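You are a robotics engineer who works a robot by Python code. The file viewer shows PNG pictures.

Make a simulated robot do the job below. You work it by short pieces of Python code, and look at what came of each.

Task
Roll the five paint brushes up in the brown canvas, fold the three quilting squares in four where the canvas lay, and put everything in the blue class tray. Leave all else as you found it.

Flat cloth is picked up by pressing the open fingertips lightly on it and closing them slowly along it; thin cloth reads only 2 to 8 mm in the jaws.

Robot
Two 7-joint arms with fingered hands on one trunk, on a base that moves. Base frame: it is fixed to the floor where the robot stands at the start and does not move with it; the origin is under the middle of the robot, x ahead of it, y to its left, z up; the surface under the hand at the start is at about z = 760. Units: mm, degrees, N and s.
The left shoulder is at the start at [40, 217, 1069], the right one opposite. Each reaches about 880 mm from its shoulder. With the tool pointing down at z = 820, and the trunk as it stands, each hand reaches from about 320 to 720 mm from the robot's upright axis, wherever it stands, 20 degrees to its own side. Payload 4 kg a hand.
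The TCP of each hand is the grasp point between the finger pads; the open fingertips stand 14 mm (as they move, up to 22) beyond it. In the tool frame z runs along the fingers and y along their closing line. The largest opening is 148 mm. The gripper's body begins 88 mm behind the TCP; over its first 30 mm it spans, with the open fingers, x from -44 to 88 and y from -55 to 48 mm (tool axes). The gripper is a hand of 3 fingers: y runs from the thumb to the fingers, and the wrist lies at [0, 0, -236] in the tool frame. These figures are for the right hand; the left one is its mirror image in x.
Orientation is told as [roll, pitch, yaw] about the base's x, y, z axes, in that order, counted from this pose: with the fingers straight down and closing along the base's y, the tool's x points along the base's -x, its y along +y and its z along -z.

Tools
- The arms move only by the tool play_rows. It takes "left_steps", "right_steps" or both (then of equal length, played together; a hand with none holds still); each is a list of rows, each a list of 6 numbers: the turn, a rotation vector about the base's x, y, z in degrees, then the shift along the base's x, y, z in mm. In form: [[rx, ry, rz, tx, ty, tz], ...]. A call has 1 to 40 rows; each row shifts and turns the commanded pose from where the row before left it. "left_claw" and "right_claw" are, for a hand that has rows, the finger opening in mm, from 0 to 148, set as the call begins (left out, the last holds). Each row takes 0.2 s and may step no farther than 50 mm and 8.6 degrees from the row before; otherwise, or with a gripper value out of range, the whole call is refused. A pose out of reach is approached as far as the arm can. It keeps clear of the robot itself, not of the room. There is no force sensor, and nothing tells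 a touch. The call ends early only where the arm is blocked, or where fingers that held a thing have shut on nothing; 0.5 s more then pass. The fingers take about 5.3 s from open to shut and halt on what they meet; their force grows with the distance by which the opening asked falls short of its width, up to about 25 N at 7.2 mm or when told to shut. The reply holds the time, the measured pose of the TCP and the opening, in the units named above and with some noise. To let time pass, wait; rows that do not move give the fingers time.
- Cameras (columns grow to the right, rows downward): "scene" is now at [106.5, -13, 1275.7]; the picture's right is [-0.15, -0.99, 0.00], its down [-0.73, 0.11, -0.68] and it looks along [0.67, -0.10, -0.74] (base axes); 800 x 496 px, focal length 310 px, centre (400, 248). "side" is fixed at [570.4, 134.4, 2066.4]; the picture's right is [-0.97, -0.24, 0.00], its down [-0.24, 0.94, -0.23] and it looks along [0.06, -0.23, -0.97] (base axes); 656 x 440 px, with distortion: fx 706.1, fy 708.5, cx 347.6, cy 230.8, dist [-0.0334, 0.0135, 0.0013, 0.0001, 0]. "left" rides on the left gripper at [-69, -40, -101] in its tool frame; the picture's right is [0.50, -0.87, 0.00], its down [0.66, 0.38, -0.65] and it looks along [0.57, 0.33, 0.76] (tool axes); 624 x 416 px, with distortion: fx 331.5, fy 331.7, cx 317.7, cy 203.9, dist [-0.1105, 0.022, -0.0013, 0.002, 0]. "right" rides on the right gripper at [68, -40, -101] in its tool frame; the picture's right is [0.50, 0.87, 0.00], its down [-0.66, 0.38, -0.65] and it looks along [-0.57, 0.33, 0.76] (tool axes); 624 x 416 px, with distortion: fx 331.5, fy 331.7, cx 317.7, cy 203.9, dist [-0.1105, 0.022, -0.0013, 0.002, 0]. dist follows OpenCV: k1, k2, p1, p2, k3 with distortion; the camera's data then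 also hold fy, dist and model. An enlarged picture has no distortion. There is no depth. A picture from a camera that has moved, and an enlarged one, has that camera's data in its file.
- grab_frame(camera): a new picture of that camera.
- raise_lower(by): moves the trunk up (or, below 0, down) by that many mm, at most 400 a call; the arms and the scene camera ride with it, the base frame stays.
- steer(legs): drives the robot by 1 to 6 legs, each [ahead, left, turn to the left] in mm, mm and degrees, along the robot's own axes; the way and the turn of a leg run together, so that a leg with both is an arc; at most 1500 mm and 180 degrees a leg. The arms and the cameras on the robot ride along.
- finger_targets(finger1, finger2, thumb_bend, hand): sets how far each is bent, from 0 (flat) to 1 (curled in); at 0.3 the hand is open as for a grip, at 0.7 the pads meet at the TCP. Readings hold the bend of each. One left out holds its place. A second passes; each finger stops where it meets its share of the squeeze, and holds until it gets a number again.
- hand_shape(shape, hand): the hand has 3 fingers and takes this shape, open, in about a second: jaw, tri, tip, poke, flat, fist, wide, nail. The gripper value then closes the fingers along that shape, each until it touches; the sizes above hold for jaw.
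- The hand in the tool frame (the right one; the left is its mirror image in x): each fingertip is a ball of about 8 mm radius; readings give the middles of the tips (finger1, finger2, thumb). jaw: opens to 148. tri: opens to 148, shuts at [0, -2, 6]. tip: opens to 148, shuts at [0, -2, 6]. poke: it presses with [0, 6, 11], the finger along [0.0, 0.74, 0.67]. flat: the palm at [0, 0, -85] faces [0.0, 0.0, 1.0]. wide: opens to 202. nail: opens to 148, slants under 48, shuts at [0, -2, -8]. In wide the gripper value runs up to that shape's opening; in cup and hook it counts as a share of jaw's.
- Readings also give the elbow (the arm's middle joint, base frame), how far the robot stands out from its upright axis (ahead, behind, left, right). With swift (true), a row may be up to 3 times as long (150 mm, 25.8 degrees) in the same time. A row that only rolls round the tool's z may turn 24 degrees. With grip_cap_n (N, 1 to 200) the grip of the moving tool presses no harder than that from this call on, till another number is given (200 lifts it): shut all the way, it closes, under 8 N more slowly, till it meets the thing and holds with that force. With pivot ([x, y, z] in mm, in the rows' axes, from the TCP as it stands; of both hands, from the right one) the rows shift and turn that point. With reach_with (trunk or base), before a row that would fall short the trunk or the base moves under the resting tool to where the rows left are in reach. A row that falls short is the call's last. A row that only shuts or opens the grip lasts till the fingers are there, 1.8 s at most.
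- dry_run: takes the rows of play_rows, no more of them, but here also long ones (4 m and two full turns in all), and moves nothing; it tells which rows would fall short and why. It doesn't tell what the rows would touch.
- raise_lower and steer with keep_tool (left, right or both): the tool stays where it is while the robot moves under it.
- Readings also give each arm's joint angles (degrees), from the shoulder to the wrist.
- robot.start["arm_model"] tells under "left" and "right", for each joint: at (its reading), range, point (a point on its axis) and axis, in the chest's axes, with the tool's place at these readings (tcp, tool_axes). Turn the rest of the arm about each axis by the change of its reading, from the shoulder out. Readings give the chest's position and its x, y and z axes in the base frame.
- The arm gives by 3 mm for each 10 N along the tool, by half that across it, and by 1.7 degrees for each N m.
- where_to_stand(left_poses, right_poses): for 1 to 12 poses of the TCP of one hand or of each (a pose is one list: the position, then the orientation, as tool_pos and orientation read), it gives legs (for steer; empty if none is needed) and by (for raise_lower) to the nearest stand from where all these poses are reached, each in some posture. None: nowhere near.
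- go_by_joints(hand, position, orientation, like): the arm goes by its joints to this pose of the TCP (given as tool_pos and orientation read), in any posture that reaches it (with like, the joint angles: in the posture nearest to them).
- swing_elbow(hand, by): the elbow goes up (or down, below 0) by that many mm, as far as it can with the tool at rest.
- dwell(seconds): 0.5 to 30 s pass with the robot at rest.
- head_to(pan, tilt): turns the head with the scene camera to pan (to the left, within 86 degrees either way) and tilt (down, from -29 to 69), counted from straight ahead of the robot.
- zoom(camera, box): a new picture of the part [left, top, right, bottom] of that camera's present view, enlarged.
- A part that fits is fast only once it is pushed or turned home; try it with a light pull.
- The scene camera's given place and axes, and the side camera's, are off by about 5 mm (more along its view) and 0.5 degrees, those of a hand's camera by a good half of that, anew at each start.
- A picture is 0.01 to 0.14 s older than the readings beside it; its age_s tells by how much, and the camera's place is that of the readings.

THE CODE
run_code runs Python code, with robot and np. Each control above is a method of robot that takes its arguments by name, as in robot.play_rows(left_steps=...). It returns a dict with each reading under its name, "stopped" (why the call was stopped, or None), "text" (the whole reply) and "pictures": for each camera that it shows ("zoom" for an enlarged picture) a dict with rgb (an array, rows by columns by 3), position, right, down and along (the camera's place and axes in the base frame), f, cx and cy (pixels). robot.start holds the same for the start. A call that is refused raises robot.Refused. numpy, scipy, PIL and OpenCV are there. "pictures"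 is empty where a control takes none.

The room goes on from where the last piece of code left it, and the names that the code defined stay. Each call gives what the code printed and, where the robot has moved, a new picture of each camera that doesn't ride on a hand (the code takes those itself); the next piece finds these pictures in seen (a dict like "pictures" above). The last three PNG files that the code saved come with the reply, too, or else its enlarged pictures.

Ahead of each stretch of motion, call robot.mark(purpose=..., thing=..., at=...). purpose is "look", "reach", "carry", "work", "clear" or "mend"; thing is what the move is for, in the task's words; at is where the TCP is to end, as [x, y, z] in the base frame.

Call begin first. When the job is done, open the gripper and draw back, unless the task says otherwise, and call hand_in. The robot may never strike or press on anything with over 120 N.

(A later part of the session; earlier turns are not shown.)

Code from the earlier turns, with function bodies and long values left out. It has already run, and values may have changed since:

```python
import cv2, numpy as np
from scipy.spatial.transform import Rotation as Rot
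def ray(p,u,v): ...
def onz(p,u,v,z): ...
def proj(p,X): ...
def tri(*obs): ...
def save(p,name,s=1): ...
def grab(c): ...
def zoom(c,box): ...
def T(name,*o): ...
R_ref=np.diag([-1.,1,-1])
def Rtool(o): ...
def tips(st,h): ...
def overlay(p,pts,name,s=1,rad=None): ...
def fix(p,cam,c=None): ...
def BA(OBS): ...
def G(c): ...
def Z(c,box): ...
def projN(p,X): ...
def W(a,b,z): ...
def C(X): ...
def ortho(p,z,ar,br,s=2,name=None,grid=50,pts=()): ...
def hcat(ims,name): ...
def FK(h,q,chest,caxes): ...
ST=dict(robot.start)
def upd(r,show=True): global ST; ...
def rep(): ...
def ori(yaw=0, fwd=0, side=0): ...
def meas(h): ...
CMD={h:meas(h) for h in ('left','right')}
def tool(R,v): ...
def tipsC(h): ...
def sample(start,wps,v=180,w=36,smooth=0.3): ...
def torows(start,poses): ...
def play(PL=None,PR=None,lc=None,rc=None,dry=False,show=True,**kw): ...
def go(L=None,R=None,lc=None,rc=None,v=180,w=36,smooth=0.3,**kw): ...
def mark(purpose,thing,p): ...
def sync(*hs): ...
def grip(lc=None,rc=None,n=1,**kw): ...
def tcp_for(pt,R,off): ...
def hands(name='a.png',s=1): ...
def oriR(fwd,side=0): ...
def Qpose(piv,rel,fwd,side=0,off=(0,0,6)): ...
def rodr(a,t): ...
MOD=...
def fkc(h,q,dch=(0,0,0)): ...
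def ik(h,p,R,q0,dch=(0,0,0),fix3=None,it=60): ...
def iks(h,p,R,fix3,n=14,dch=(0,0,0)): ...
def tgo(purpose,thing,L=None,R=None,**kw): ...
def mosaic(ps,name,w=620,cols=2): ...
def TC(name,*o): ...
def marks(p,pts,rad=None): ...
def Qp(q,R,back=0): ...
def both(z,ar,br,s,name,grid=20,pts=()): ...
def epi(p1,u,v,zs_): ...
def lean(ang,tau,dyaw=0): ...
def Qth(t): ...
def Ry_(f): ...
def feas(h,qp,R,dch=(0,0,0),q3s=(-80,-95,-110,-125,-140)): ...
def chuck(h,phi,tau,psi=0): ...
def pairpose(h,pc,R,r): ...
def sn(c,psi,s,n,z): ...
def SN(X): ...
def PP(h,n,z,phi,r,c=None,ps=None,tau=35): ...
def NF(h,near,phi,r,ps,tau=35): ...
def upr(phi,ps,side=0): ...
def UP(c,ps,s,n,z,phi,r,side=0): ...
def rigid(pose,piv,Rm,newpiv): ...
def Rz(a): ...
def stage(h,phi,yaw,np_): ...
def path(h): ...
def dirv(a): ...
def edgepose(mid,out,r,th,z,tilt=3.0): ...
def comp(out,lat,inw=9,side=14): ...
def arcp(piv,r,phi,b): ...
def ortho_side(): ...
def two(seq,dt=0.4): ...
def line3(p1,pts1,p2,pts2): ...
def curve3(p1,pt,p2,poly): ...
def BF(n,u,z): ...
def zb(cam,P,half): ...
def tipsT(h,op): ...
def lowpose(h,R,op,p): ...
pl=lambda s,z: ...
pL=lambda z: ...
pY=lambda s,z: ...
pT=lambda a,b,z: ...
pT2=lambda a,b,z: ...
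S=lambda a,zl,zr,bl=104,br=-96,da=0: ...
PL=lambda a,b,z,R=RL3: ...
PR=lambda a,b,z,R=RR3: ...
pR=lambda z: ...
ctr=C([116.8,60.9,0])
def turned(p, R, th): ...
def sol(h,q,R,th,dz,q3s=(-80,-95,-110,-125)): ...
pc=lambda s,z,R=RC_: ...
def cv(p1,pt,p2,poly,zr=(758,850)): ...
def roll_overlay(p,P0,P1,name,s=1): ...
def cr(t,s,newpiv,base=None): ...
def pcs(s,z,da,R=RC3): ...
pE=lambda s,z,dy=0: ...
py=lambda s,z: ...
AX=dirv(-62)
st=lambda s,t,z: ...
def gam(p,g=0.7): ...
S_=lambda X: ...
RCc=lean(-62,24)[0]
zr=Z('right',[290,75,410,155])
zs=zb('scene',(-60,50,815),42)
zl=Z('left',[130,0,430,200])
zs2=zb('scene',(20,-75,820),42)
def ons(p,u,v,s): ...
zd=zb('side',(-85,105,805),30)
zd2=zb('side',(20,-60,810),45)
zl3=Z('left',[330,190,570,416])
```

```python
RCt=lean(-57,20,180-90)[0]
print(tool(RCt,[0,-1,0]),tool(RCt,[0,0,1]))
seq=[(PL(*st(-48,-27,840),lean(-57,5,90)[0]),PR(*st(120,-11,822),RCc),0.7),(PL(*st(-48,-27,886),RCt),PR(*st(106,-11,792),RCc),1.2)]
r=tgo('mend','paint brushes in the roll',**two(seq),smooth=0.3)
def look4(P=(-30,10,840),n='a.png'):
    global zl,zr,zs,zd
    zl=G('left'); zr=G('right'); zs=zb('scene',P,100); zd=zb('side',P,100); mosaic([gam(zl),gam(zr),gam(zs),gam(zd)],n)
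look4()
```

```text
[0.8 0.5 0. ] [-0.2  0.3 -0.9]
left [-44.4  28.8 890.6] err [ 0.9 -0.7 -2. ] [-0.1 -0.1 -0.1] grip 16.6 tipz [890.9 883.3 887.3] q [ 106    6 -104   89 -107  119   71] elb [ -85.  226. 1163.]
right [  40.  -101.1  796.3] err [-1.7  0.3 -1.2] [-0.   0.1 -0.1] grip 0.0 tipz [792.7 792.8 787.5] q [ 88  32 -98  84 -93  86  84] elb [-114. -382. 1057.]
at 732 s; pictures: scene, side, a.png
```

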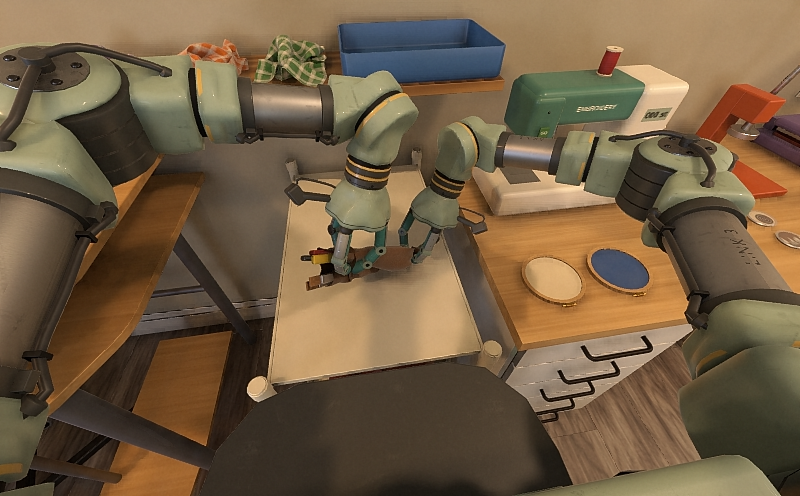

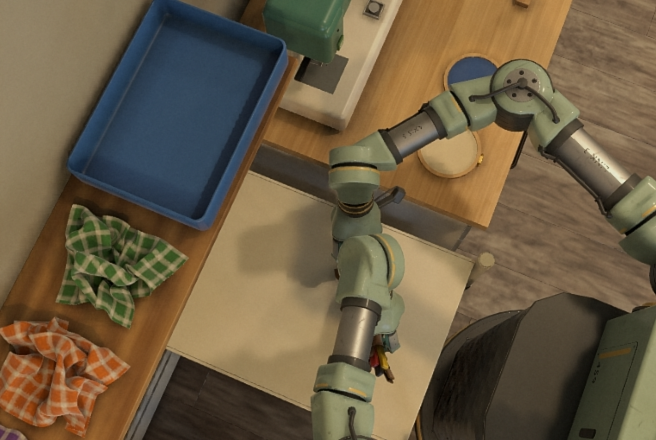

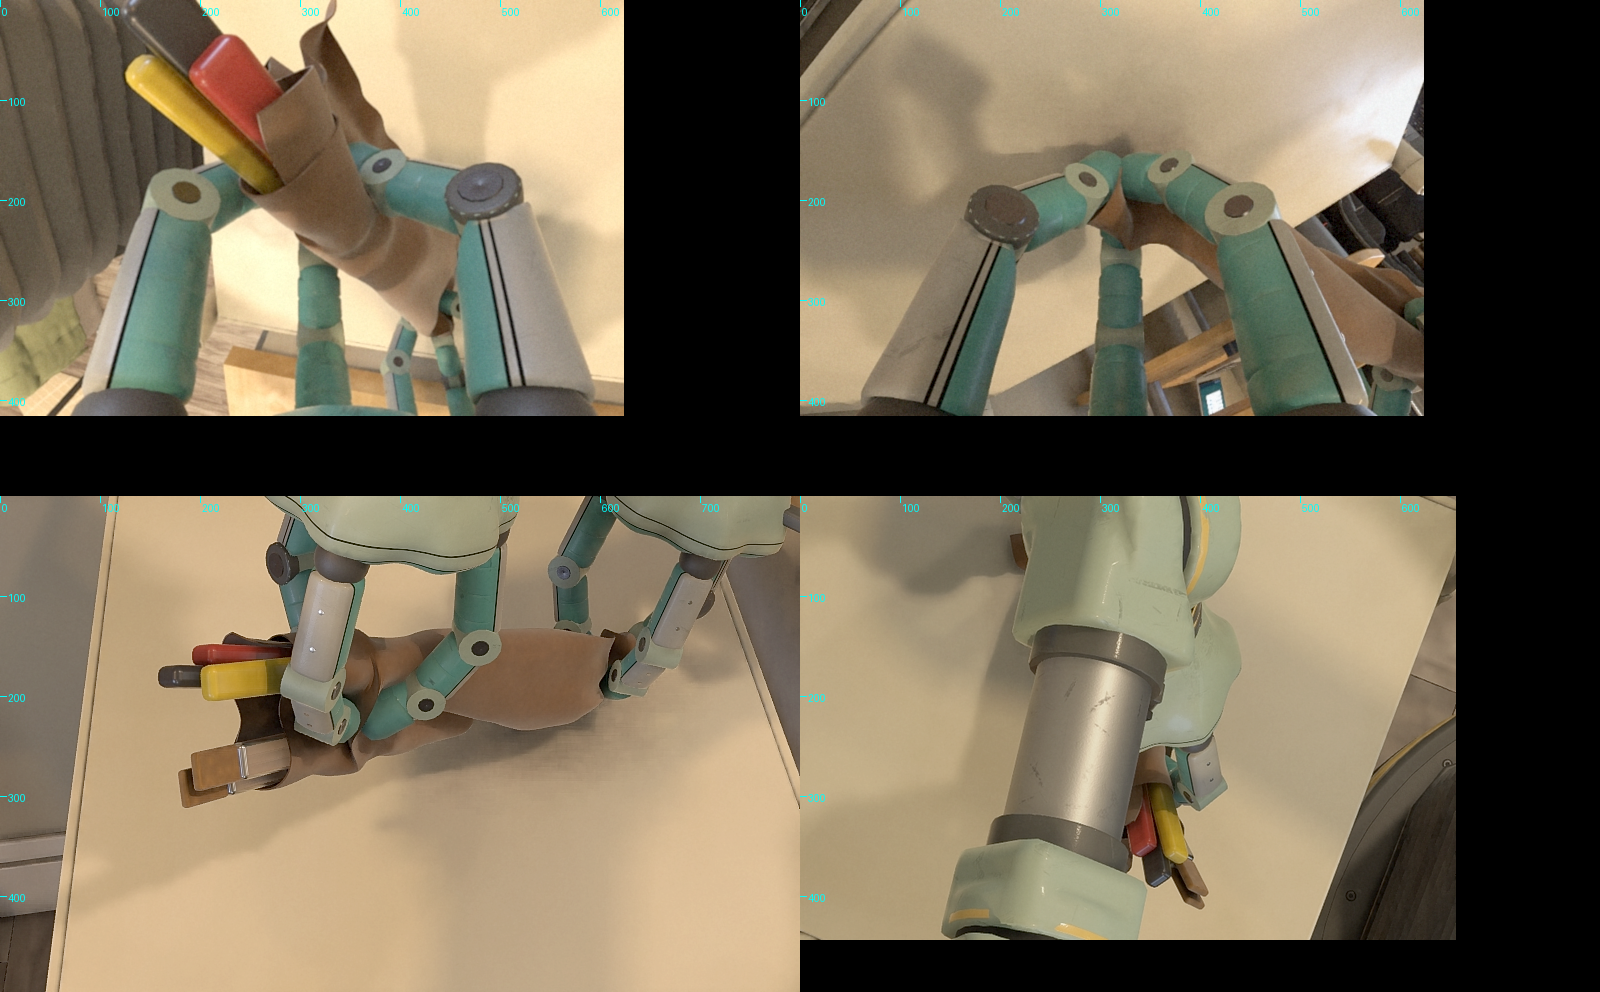

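```python
mark('mend','paint brushes in the roll',CMD['left'][0]); r=grip(lc=21,n=8,grip_cap_n=7)
look4((-30,10,860))
```

```text
left [-44.2  28.6 890.6] err [ 1.  -0.9 -2. ] [-0.2 -0.1 -0.1] grip 20.9 tipz [890.9 880.  884.6] q [ 106    6 -104   89 -107  119   72] elb [ -85.  226. 1163.]
at 736 s; pictures: scene, side, a.png
```

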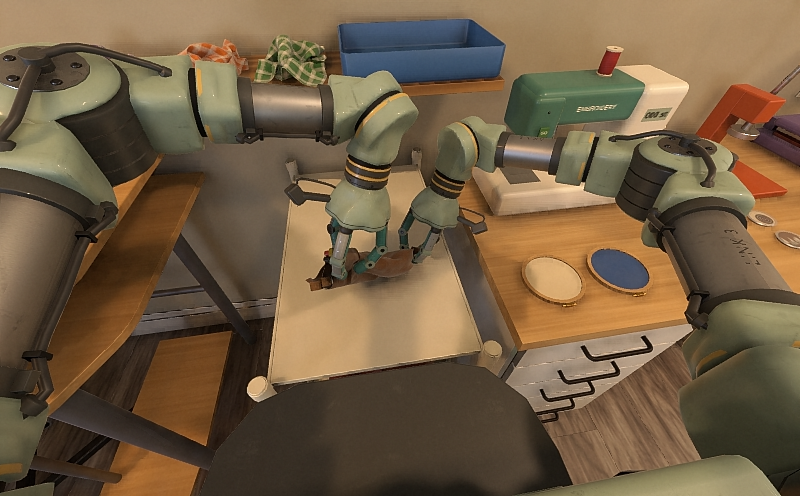

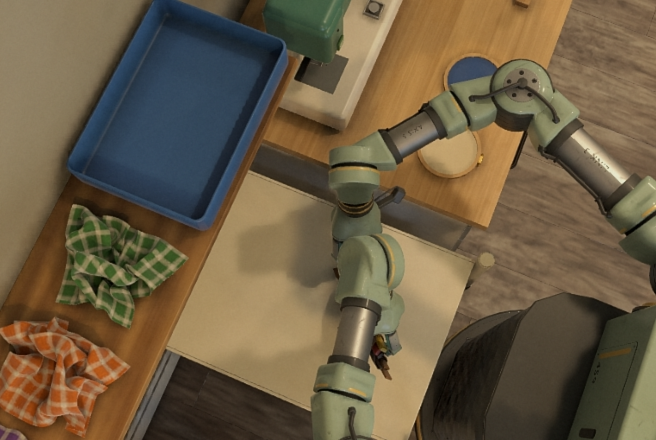

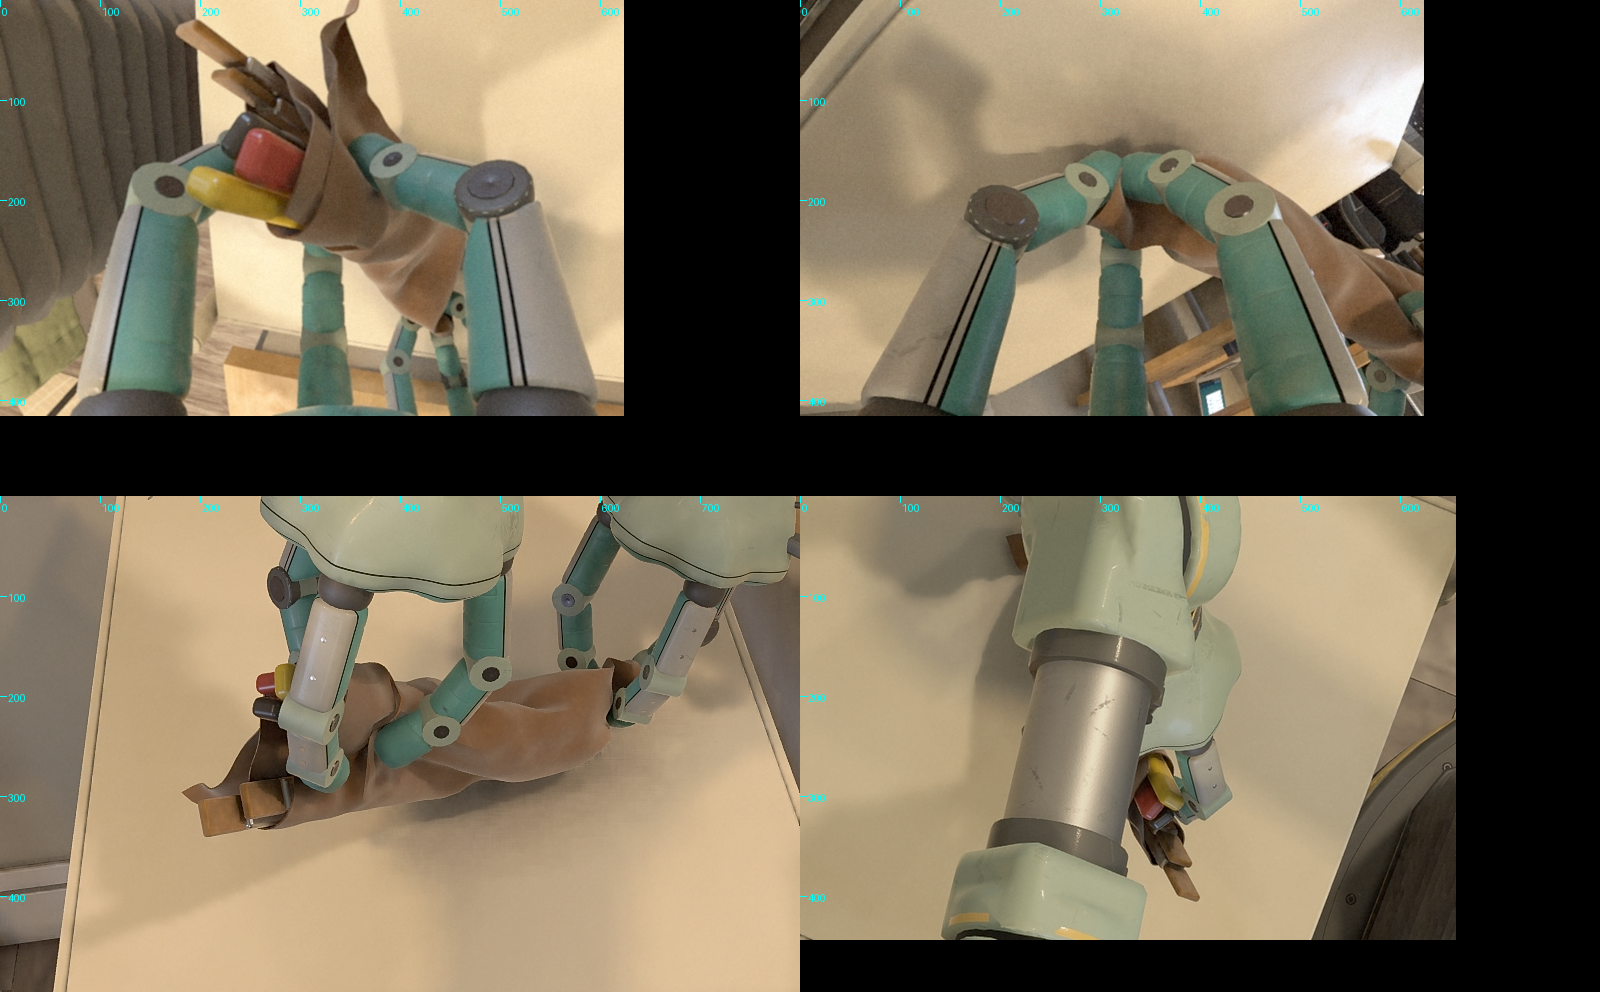

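```python
zl=Z('left',[150,0,480,270]); zs=zb('scene',(-50,40,880),50); zd=zb('side',(-80,85,890),35); zr=Z('right',[340,110,624,400])
mosaic([gam(zl),gam(zr),gam(zs),gam(zd)],'a.png')
```

```text
at 739 s; pictures: a.png
```

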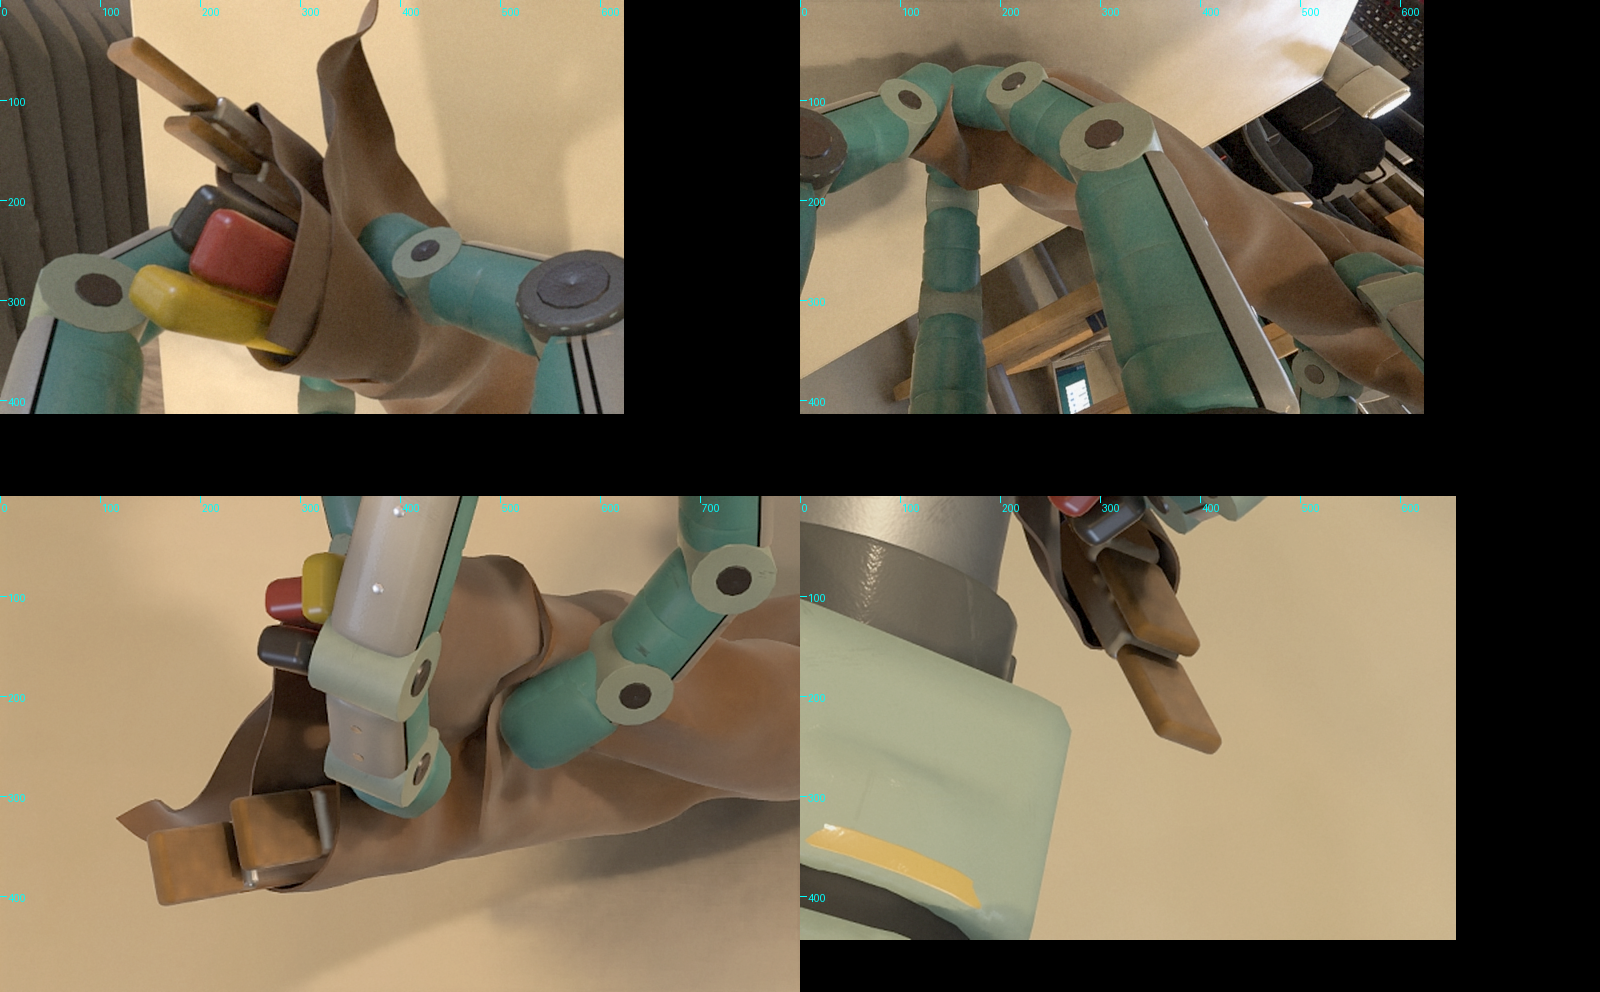

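```python
def handpts(h,op):
    s=1 if h=='right' else -1; r=8+op/2; P=[]
    for d in ([s*0.866,0.5],[-s*0.866,0.5],[0,-1]):
        d=np.array(d); ch=[(r,6,8),(r+20,-14,11),(r+38,-33,13),(45,-88,13)]
        for (r0,z0,w0),(r1,z1,w1) in zip(ch[:-1],ch[1:]):
            for k in np.linspace(0,1,4): P.append([*(d*(r0+k*(r1-r0))),z0+k*(z1-z0),w0+k*(w1-w0)])
    for z in (-96,-115,-136,-170,-200,-236):
        for an in np.radians(np.arange(0,360,30)): 
            rr=47 if z>-140 else 45
            P.append([rr*np.cos(an),rr*np.sin(an),z,8])
    P+= [[s*68,-40,-101,14],[s*78,-46,-113,20],[s*55,-32,-130,12]]
    return np.array(P)
BOX={'front':([234,-304,1040],[244,8,1114]),'left':([234,-1,1040],[460,8,1114]),'right':([234,-304,1040],[460,-295,1114]),'back':([451,-304,1040],[460,8,1114]),'floor':([234,-304,1040],[460,8,1061]),'shelf':([228,-310,1035],[470,560,1057]),'wall':([464,-900,0],[600,900,2000])}
def clear(h,pose,op,skip=()):
    H=handpts(h,op); X=pose[0]+pose[1].apply(H[:,:3]@R_ref.T); out={}
    for k,(lo,hi) in BOX.items():
        if k in skip: continue
        d=np.linalg.norm(np.maximum(0,np.maximum(np.array(lo)-X,X-np.array(hi))),axis=1)-H[:,3]; out[k]=d.min()
    k=min(out,key=out.get); return round(out[k]),k
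print(MOD['left'][3])
for th in (-5,-10,-15,-20):
  for dz in (170,230):
    for at in (350,375):
        okL=[(f,sd) for f in (30,35,40,45,50,55) for sd in (-12,) if sol('left',(at,-82,1084),ori(90,f,sd),th,dz,(-95,-115))]
        okR=[(f,ar) for ar in (at-35,) for f in (35,40,45,50,55,60,65) if sol('right',(ar,-243,1122),ori(0,f,0),th,dz,(-95,-115))]
        print(th,dz,at,okL,okR)
for f in (35,45,55): print(f,[clear('left',Qp((a,-82,1084),ori(90,f,-12)),20,('floor','shelf')) for a in (330,350,375)],[clear('right',Qp((a,-243,1122),ori(0,f,0)),0) for a in (300,320,340,360)],[clear('right',Qp((a,-243,1122),ori(30,f,0)),0) for a in (300,320,340,360)])
print(tool(ori(90,0,-12),[0,0,-1]))
```

```text
[[ -66.  170.]
 [ -23.  147.]
 [-147.  147.]
 [   2.  144.]
 [-164.  164.]
 [-164.  164.]
 [-172.  172.]]
-5 170 350 [(50, -12), (55, -12)] [(35, 315), (40, 315), (45, 315), (50, 315), (55, 315), (60, 315), (65, 315)]
-5 170 375 [] [(40, 340), (45, 340), (50, 340), (55, 340), (60, 340), (65, 340)]
-5 230 350 [(50, -12), (55, -12)] [(35, 315), (40, 315), (45, 315), (50, 315), (55, 315), (60, 315), (65, 315)]
-5 230 375 [] [(40, 340), (45, 340), (50, 340), (55, 340), (60, 340), (65, 340)]
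-10 170 350 [(40, -12), (45, -12), (50, -12), (55, -12)] [(40, 315), (45, 315), (50, 315), (55, 315), (60, 315), (65, 315)]
-10 170 375 [(50, -12), (55, -12)] [(50, 340), (55, 340), (60, 340), (65, 340)]
-10 230 350 [(45, -12), (50, -12), (55, -12)] [(40, 315), (45, 315), (50, 315), (55, 315), (60, 315), (65, 315)]
-10 230 375 [(50, -12), (55, -12)] [(45, 340), (50, 340), (55, 340), (60, 340), (65, 340)]
-15 170 350 [(35, -12), (40, -12), (45, -12), (50, -12), (55, -12)] [(45, 315), (50, 315), (55, 315), (60, 315), (65, 315)]
-15 170 375 [(45, -12), (50, -12), (55, -12)] [(55, 340), (60, 340), (65, 340)]
-15 230 350 [(35, -12), (40, -12), (45, -12), (50, -12), (55, -12)] [(45, 315), (50, 315), (55, 315), (60, 315), (65, 315)]
-15 230 375 [(45, -12), (50, -12), (55, -12)] [(55, 340), (60, 340), (65, 340)]
-20 170 350 [(30, -12), (35, -12), (40, -12), (45, -12), (50, -12), (55, -12)] [(55, 315), (60, 315), (65, 315)]
-20 170 375 [(40, -12), (45, -12), (50, -12), (55, -12)] [(65, 340)]
-20 230 350 [(30, -12), (35, -12), (40, -12), (45, -12), (50, -12), (55, -12)] [(50, 315), (55, 315), (60, 315), (65, 315)]
-20 230 375 [(40, -12), (45, -12), (50, -12), (55, -12)] [(65, 340)]
35 [(12, 'left'), (12, 'left'), (12, 'left')] [(4, 'front'), (14, 'front'), (23, 'right'), (23, 'right')] [(0, 'front'), (8, 'front'), (25, 'front'), (32, 'right')]
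45 [(0, 'front'), (0, 'front'), (11, 'left')] [(-6, 'front'), (9, 'front'), (20, 'right'), (19, 'front')] [(-10, 'front'), (3, 'front'), (15, 'front'), (29, 'front')]
55 [(-9, 'front'), (-8, 'front'), (-1, 'front')] [(-12, 'front'), (-2, 'front'), (9, 'front'), (0, 'front')] [(-13, 'front'), (-9, 'front'), (3, 'front'), (15, 'front')]
[-0.   0.2  1. ]
at 739 s; pictures: none, as the robot has not moved
```

```python
mark('carry','brown canvas roll',CMD['left'][0]); r=grip(lc=0,n=1,grip_cap_n=6)
zl=Z('left',[150,0,480,270]); zs=zb('scene',(-20,0,860),70); zd=zb('side',(-80,85,890),35); zr=Z('right',[340,110,624,400])
mosaic([gam(zl),gam(zr),gam(zs),gam(zd)],'a.png')
```

```text
left [-44.2  28.7 890.7] err [ 1.  -0.8 -1.9] [-0.2 -0.1 -0.1] grip 10.0 tipz [886.9 881.2 885.8] q [ 106    6 -104   89 -107  119   72] elb [ -85.  226. 1163.]
at 741 s; pictures: scene, side, a.png
```

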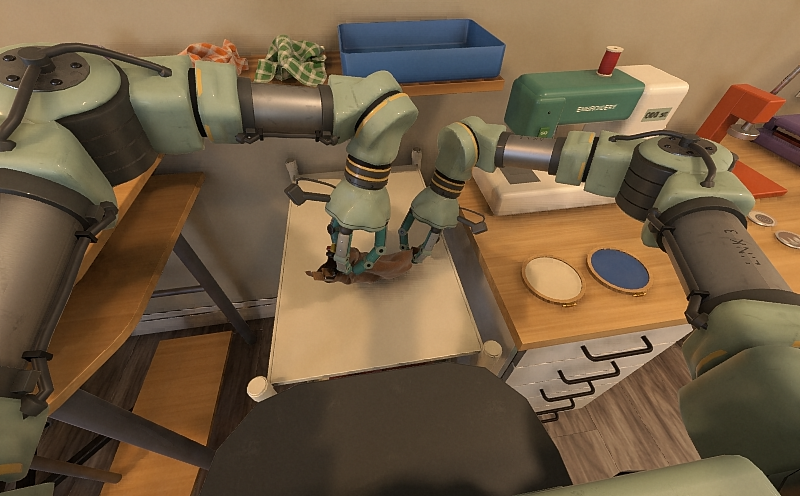

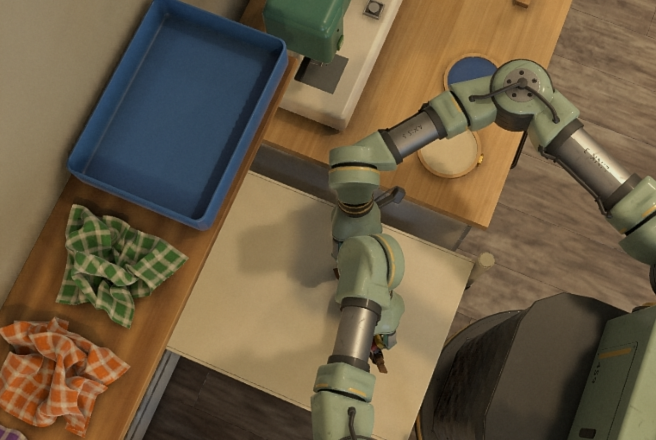

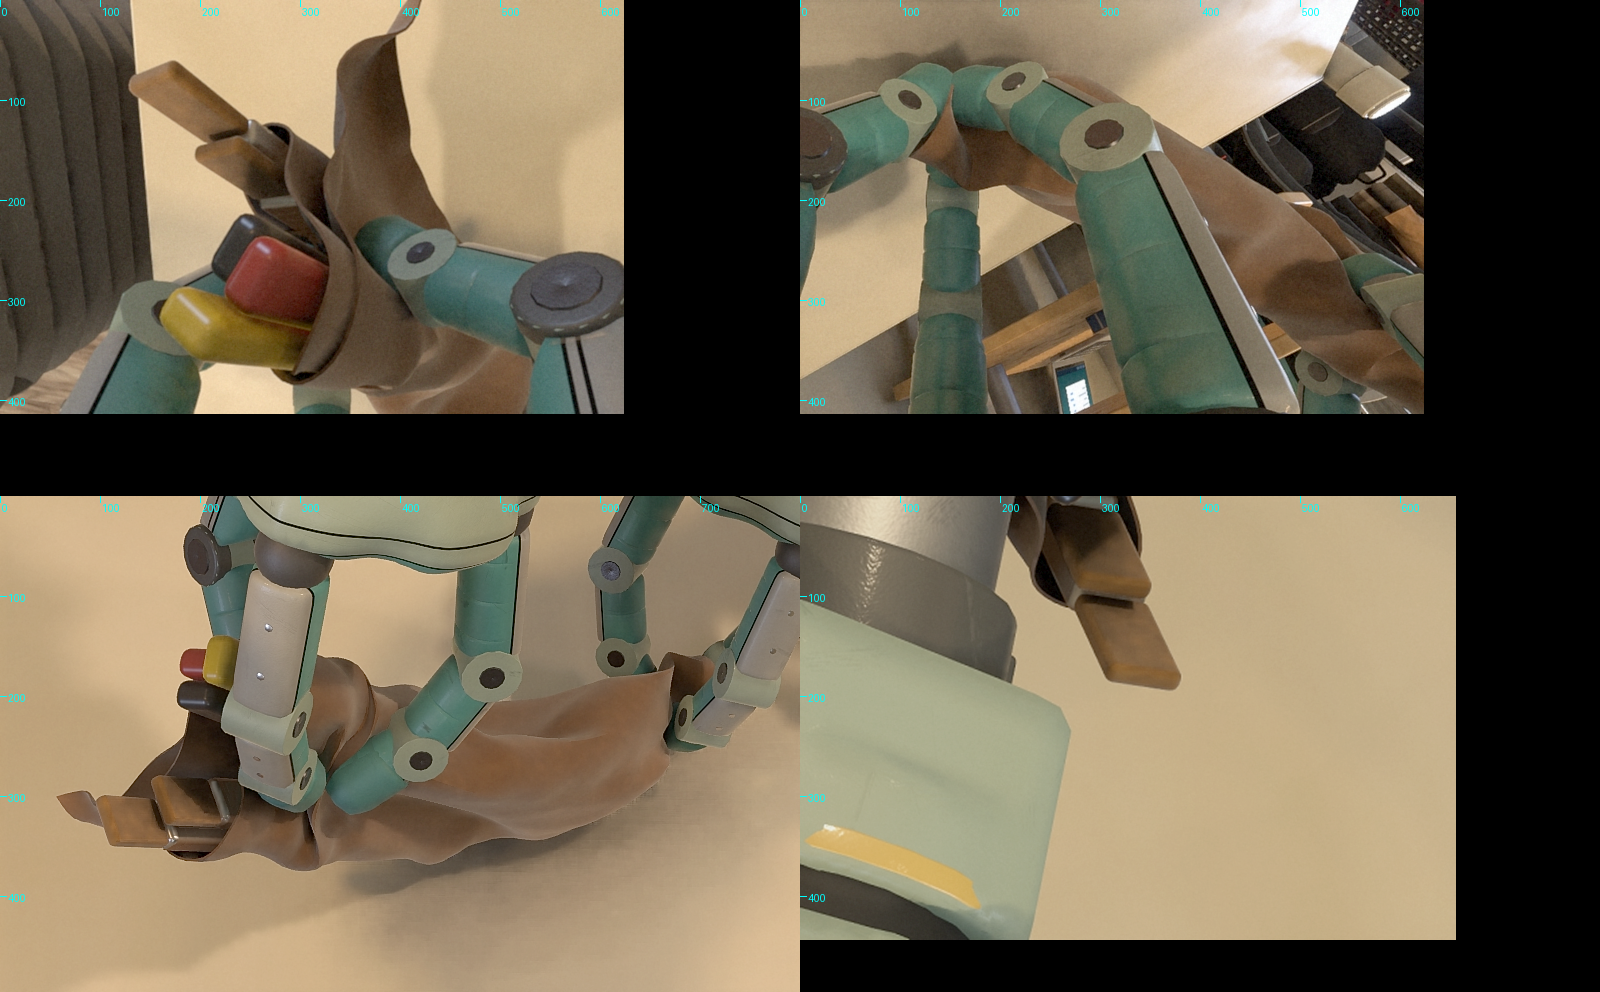

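```python
mark('carry','brown canvas roll',CMD['left'][0]+[0,0,200])
r=upd(robot.raise_lower(by=200)); print(r['stopped']); 
for h in ('left','right'): print(h,meas(h)[0],ST[h+'_grip_width']); CMD[h]=(CMD[h][0]+[0,0,200],CMD[h][1])
zl=Z('left',[150,0,480,270]); zs=zb('scene',(-20,0,1060),70); zd=zb('side',(-40,30,1090),80); zr=G('right')
mosaic([gam(zl),gam(zr),gam(zs),gam(zd)],'a.png')
```

```text
left cart [ -43.7   28.4 1089.7] ori [0.0, -19.8, 113.9] grip 9.9 q [106.0, 5.8, -104.5, 89.1, -106.4, 118.6, 71.9] elb [ -85.5  226.4 1364. ]
right cart [  40.4 -101.6  994.9] ori [24.1, 0.1, 18.9] grip 0.0 q [88.7, 31.9, -98.5, 83.7, -92.0, 85.3, 83.9] elb [-113.6 -382.5 1259. ]
None
left [ -43.7   28.4 1089.7] 9.9
right [  40.4 -101.6  994.9] 0.0
at 745 s; pictures: scene, side, a.png
```

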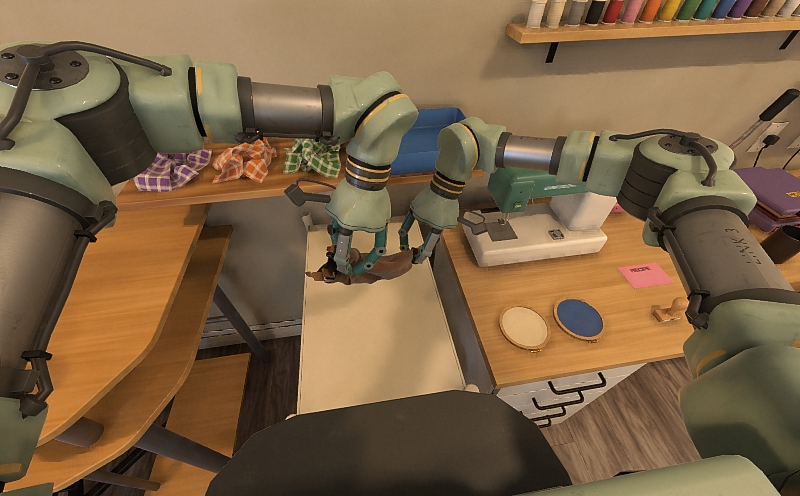

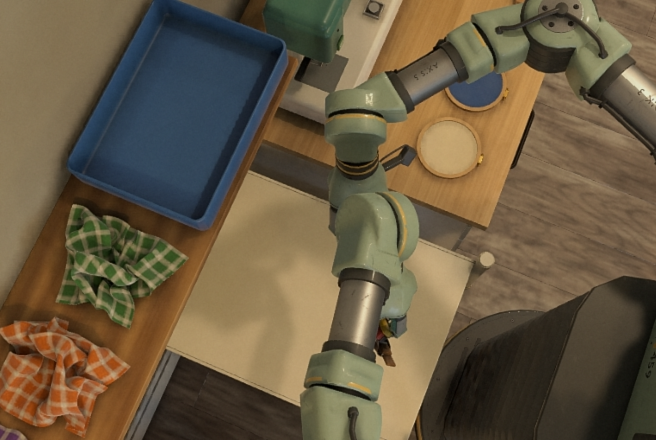

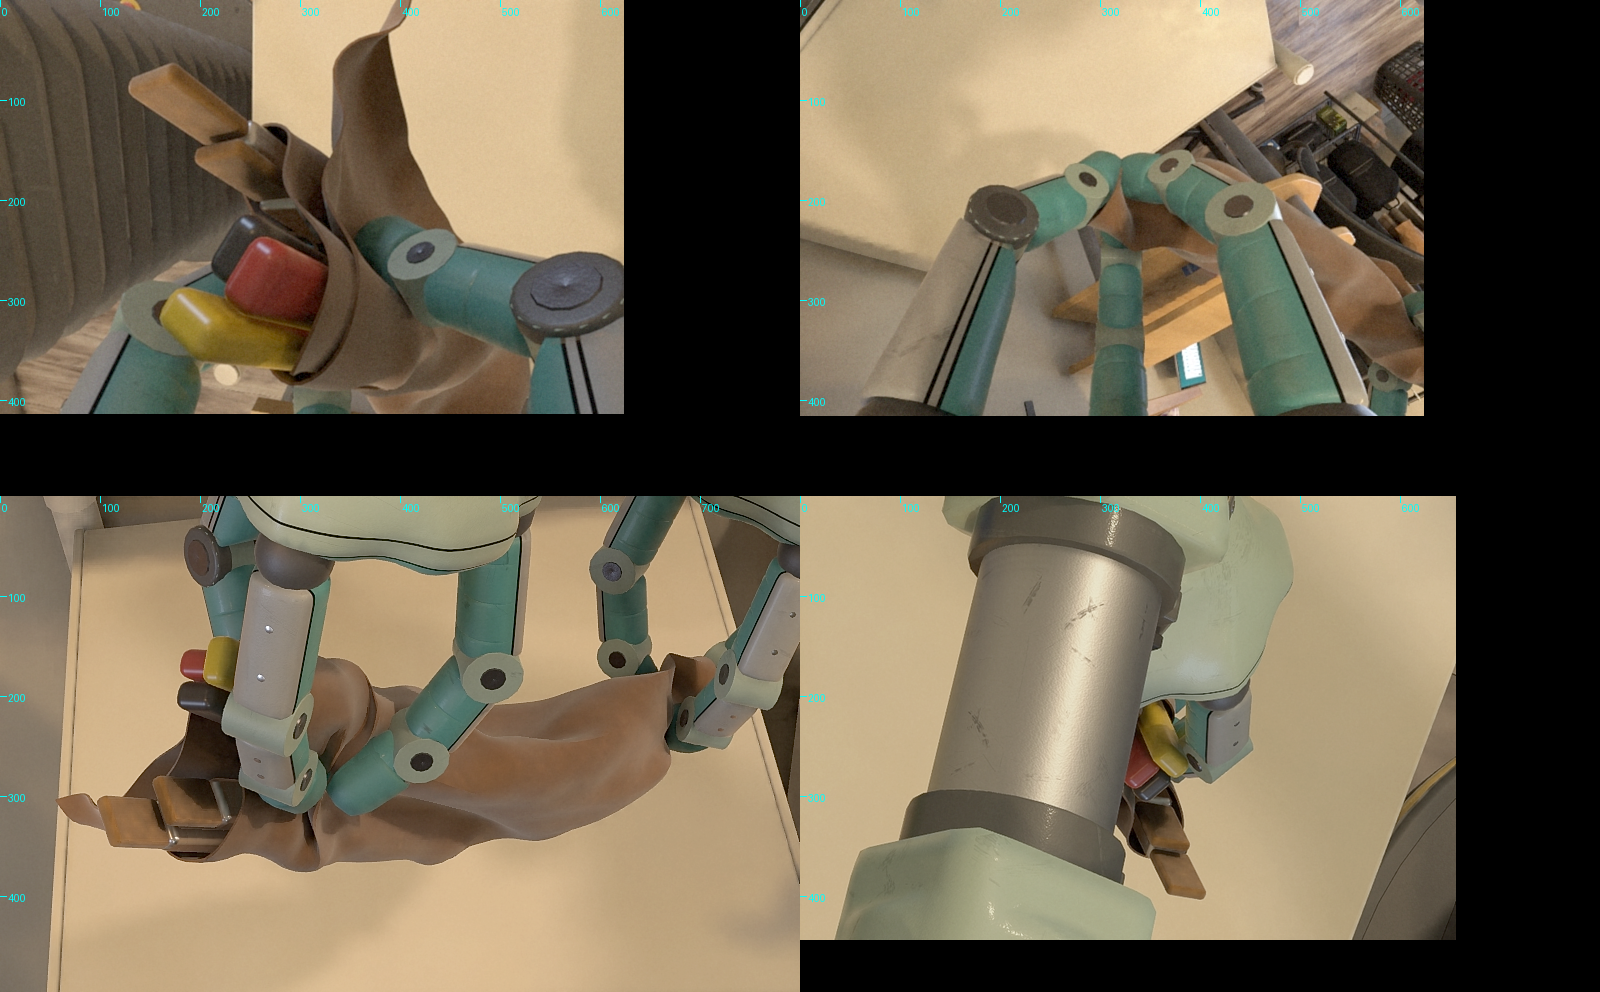

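```python
Rm=Rot.from_euler('z',-15,degrees=True); c3=np.array([ctr[0],ctr[1],0.])
mark('carry','brown canvas roll',c3+Rm.apply(CMD['left'][0]-c3))
r=upd(robot.steer(legs=[[0,0,-15]])); print(r['stopped']); print(r['text'][:1500])
for h in ('left','right'): CMD[h]=meas(h)
zl=Z('left',[150,0,480,270]); zr=G('right'); mosaic([gam(zl),gam(zr)],'a.png')
both(1113,(190,500),(-340,60),2,'b.png')
```

```text
left cart [ -50.4  -82.6 1090.4] ori [0.1, -19.8, 99.0] grip 9.9 q [106.1, 5.9, -104.5, 89.1, -106.4, 118.6, 71.8] elb [ -41.  118. 1365.]
right cart [  -2.8 -229.9  995.9] ori [24.0, 0.2, 4.0] grip 0.0 q [88.7, 31.8, -98.4, 83.6, -92.0, 85.4, 83.9] elb [-224.2 -463.8 1259. ]
None
clock: 746.8
left_tool_pos: [528.3, -91.7, 1090.4]
left_orientation: [0.1, -19.8, 99.0]
left_grip_width: 9.9
left_shape: jaw
left_bend: [0.72, 0.66, 0.65]
left_fingertips: [[-1.5, 3.2, 4.6], [13.1, 9.2, 5.4], [-0.5, -17.3, 5.4]]
left_joint angles: [106.1, 5.9, -104.5, 89.1, -106.4, 118.6, 71.8]
left_elbow: [569.0, 105.0, 1365.0]
right_tool_pos: [552.3, -244.6, 995.9]
right_orientation: [24.0, 0.2, 4.0]
right_grip_width: 0.0
right_shape: jaw
right_bend: [0.7, 0.67, 0.7]
right_fingertips: [[5.2, 4.3, 5.9], [-10.7, 8.0, 7.4], [0.4, -4.7, 8.6]]
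right_joint angles: [88.7, 31.8, -98.4, 83.6, -92.0, 85.4, 83.9]
right_elbow: [297.0, -441.0, 1259.0]
trunk travel left (down, up): [-441.0, 65.0]
robot x, y, heading: [113.5, 56.6, -23.7]
stands out: [610.0, 280.0, 290.0, 460.0]
chest position: [123.9, 55.7, 1270.0]
chest axes: [[0.9149, -0.4037, -0.0054], [0.4037, 0.9149, -0.0003], [0.0051, -0.0019, 1.0]]
head pan, tilt: [-8.6, 47.2]
at 748 s; pictures: scene, side, a.png, b.png
```

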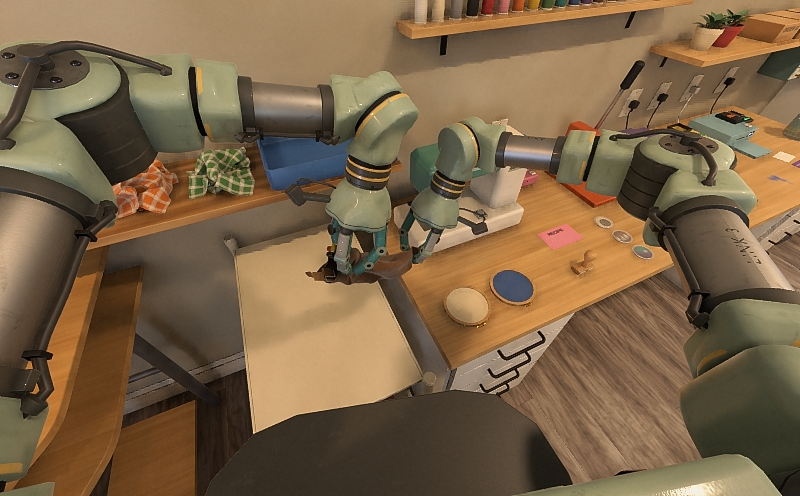

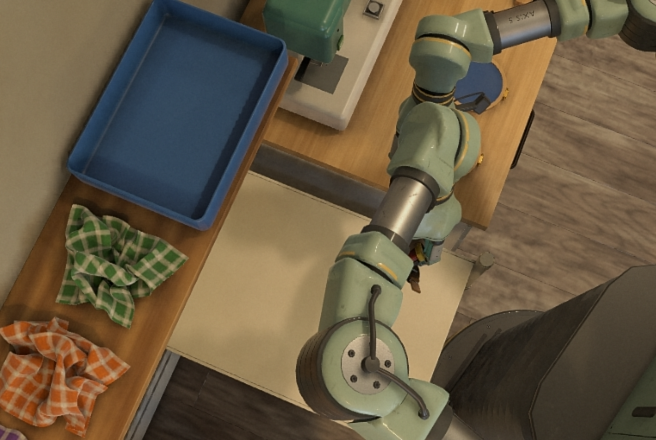

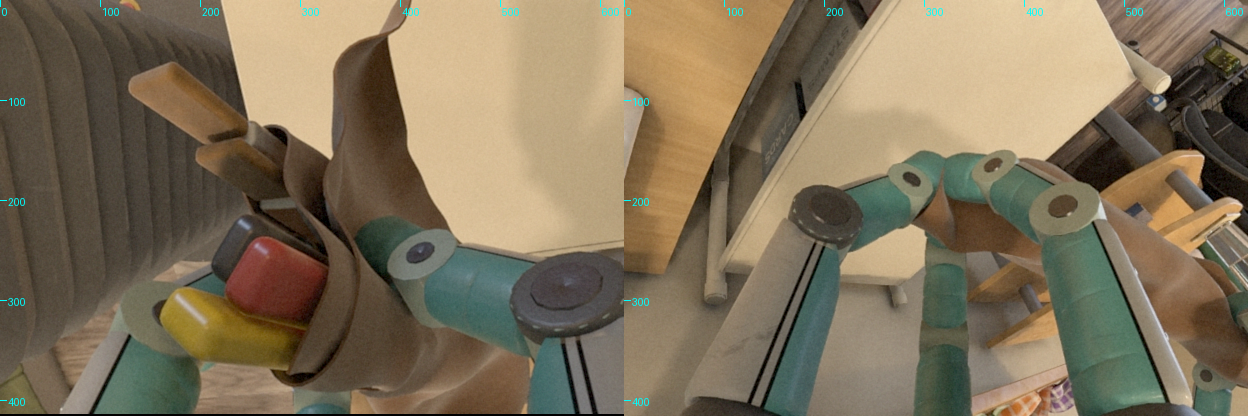

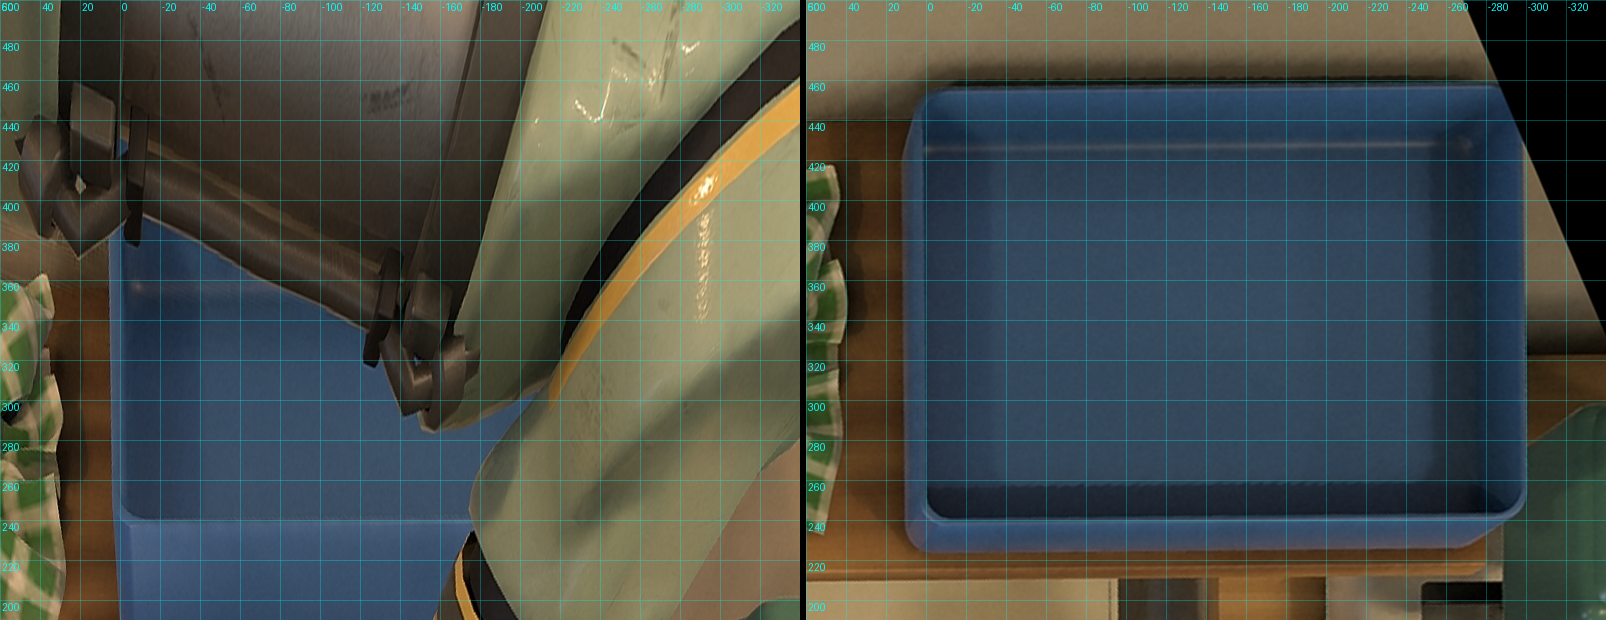

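```python
def Rsk(sk,yaw,f,sd): return Rot.from_euler('z',sk,degrees=True)*ori(yaw,f,sd)
pts=[((90,-80,1200),Rsk(2,90,16,12),(96,-250,1140),Rsk(2,0,20,16),1.5),
     ((230,-82,1200),Rsk(-8,90,28,2),(206,-258,1172),Rsk(-8,5,38,6),1.2),
     ((298,-82,1160),Rsk(-9,90,34,-6),(270,-259,1162),Rsk(-9,8,45,2),0.9),
     ((325,-82,1120),Rsk(-9,90,37,-9),(296,-256,1146),Rsk(-9,10,48,0),0.7),
     ((362,-82,1091),Rsk(-9,90,41,-9),(333,-253,1130),Rsk(-9,12,50,0),0.8)]
seq=[(Qp(a,Ra),Qp(b,Rb),d) for a,Ra,b,Rb,d in pts]
for (a,Ra,b,Rb,d),s in zip(pts,seq): print(round(np.linalg.norm(np.array(a)-b)),clear('left',s[0],10,('floor',)),clear('right',s[1],0))
kw=two(seq); r=go(**kw,dry=True,smooth=0.5)
SL=sample(CMD['left'],kw['L'],smooth=0.5); SR=sample(CMD['right'],kw['R'],smooth=0.5)
print([clear('left',p,10)[0] for p in SL],[clear('right',p,0)[0] for p in SR])
print([round(np.linalg.norm(a[0]+tool(a[1],[0,0,6])-b[0]-tool(b[1],[0,0,6]))) for a,b in zip(SL,SR)])
```

```text
180 (151, 'front') (125, 'front')
180 (75, 'front') (55, 'front')
179 (50, 'front') (33, 'front')
178 (17, 'left') (13, 'front')
178 (10, 'left') (15, 'front')
28 rows: every row is in reach
left fingertips at the last pose, as now bent (base frame): [[934.0, -153.0, 1090.0], [923.0, -165.0, 1087.0], [947.0, -160.0, 1102.0]]
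right fingertips at the last pose, as now bent (base frame): [[877.0, -316.0, 1126.0], [888.0, -313.0, 1136.0], [880.0, -326.0, 1130.0]]
[216, 206, 193, 180, 170, 163, 159, 153, 143, 128, 112, 99, 89, 79, 71, 64, 56, 53, 49, 44, 33, 24, 17, 13, 13, 10, 10, 10] [169, 167, 161, 154, 144, 135, 129, 126, 119, 107, 92, 79, 68, 59, 52, 45, 40, 38, 33, 29, 23, 17, 12, 9, 11, 14, 15, 15]
[181, 180, 179, 179, 178, 178, 179, 179, 180, 179, 179, 179, 179, 179, 179, 179, 179, 179, 179, 179, 178, 178, 178, 178, 178, 178, 178, 178]
at 751 s; pictures: scene, side
```

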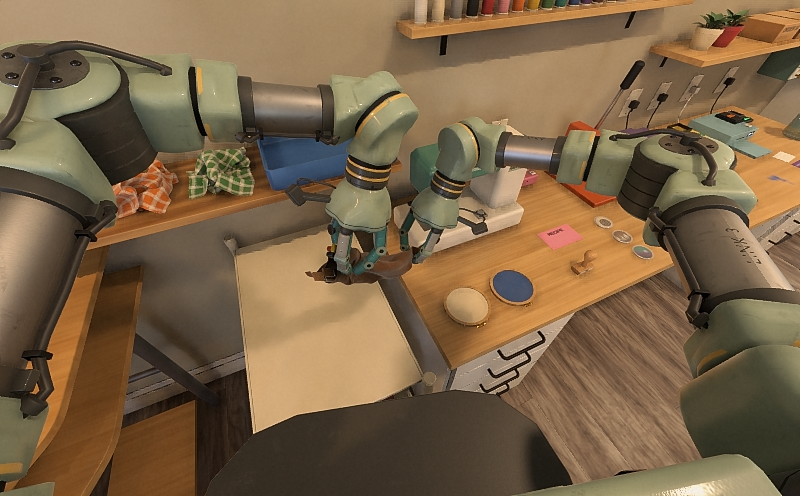

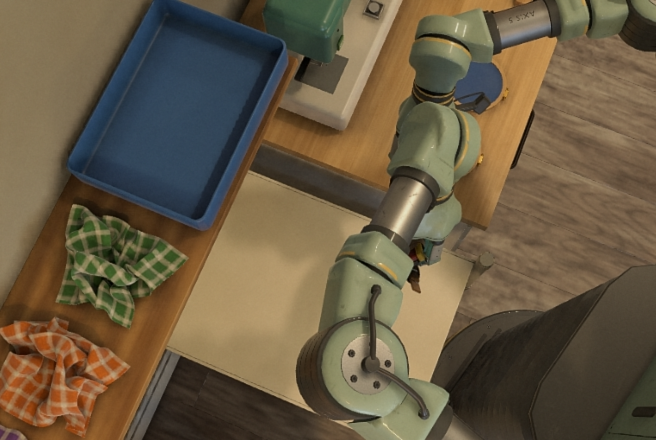

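```python
r=tgo('carry','brown canvas roll',**two(seq[:3]),smooth=0.5)
zl=G('left'); zr=G('right'); zs=zb('scene',(290,-150,1140),110); zd=zb('side',(320,-150,1130),130); mosaic([gam(zl),gam(zr),gam(zs),gam(zd)],'a.png')
```

```text
left [ 293.8  -81.5 1165. ] err [-1.  -0.7  0.1] [-0.4 -0.1  0.2] grip 9.2 tipz [1159.3 1156.6 1169.7] q [ 103   15 -100   54 -118   74   27] elb [ -28.  172. 1347.]
right [ 265.3 -258.6 1166.7] err [-0.5 -0.   0.5] [-0.3 -0.2  0. ] grip 0.0 tipz [1159.7 1168.4 1160.7] q [ 100   12  -99   59 -127   65  114] elb [-162. -356. 1332.]
at 760 s; pictures: scene, side, a.png
```

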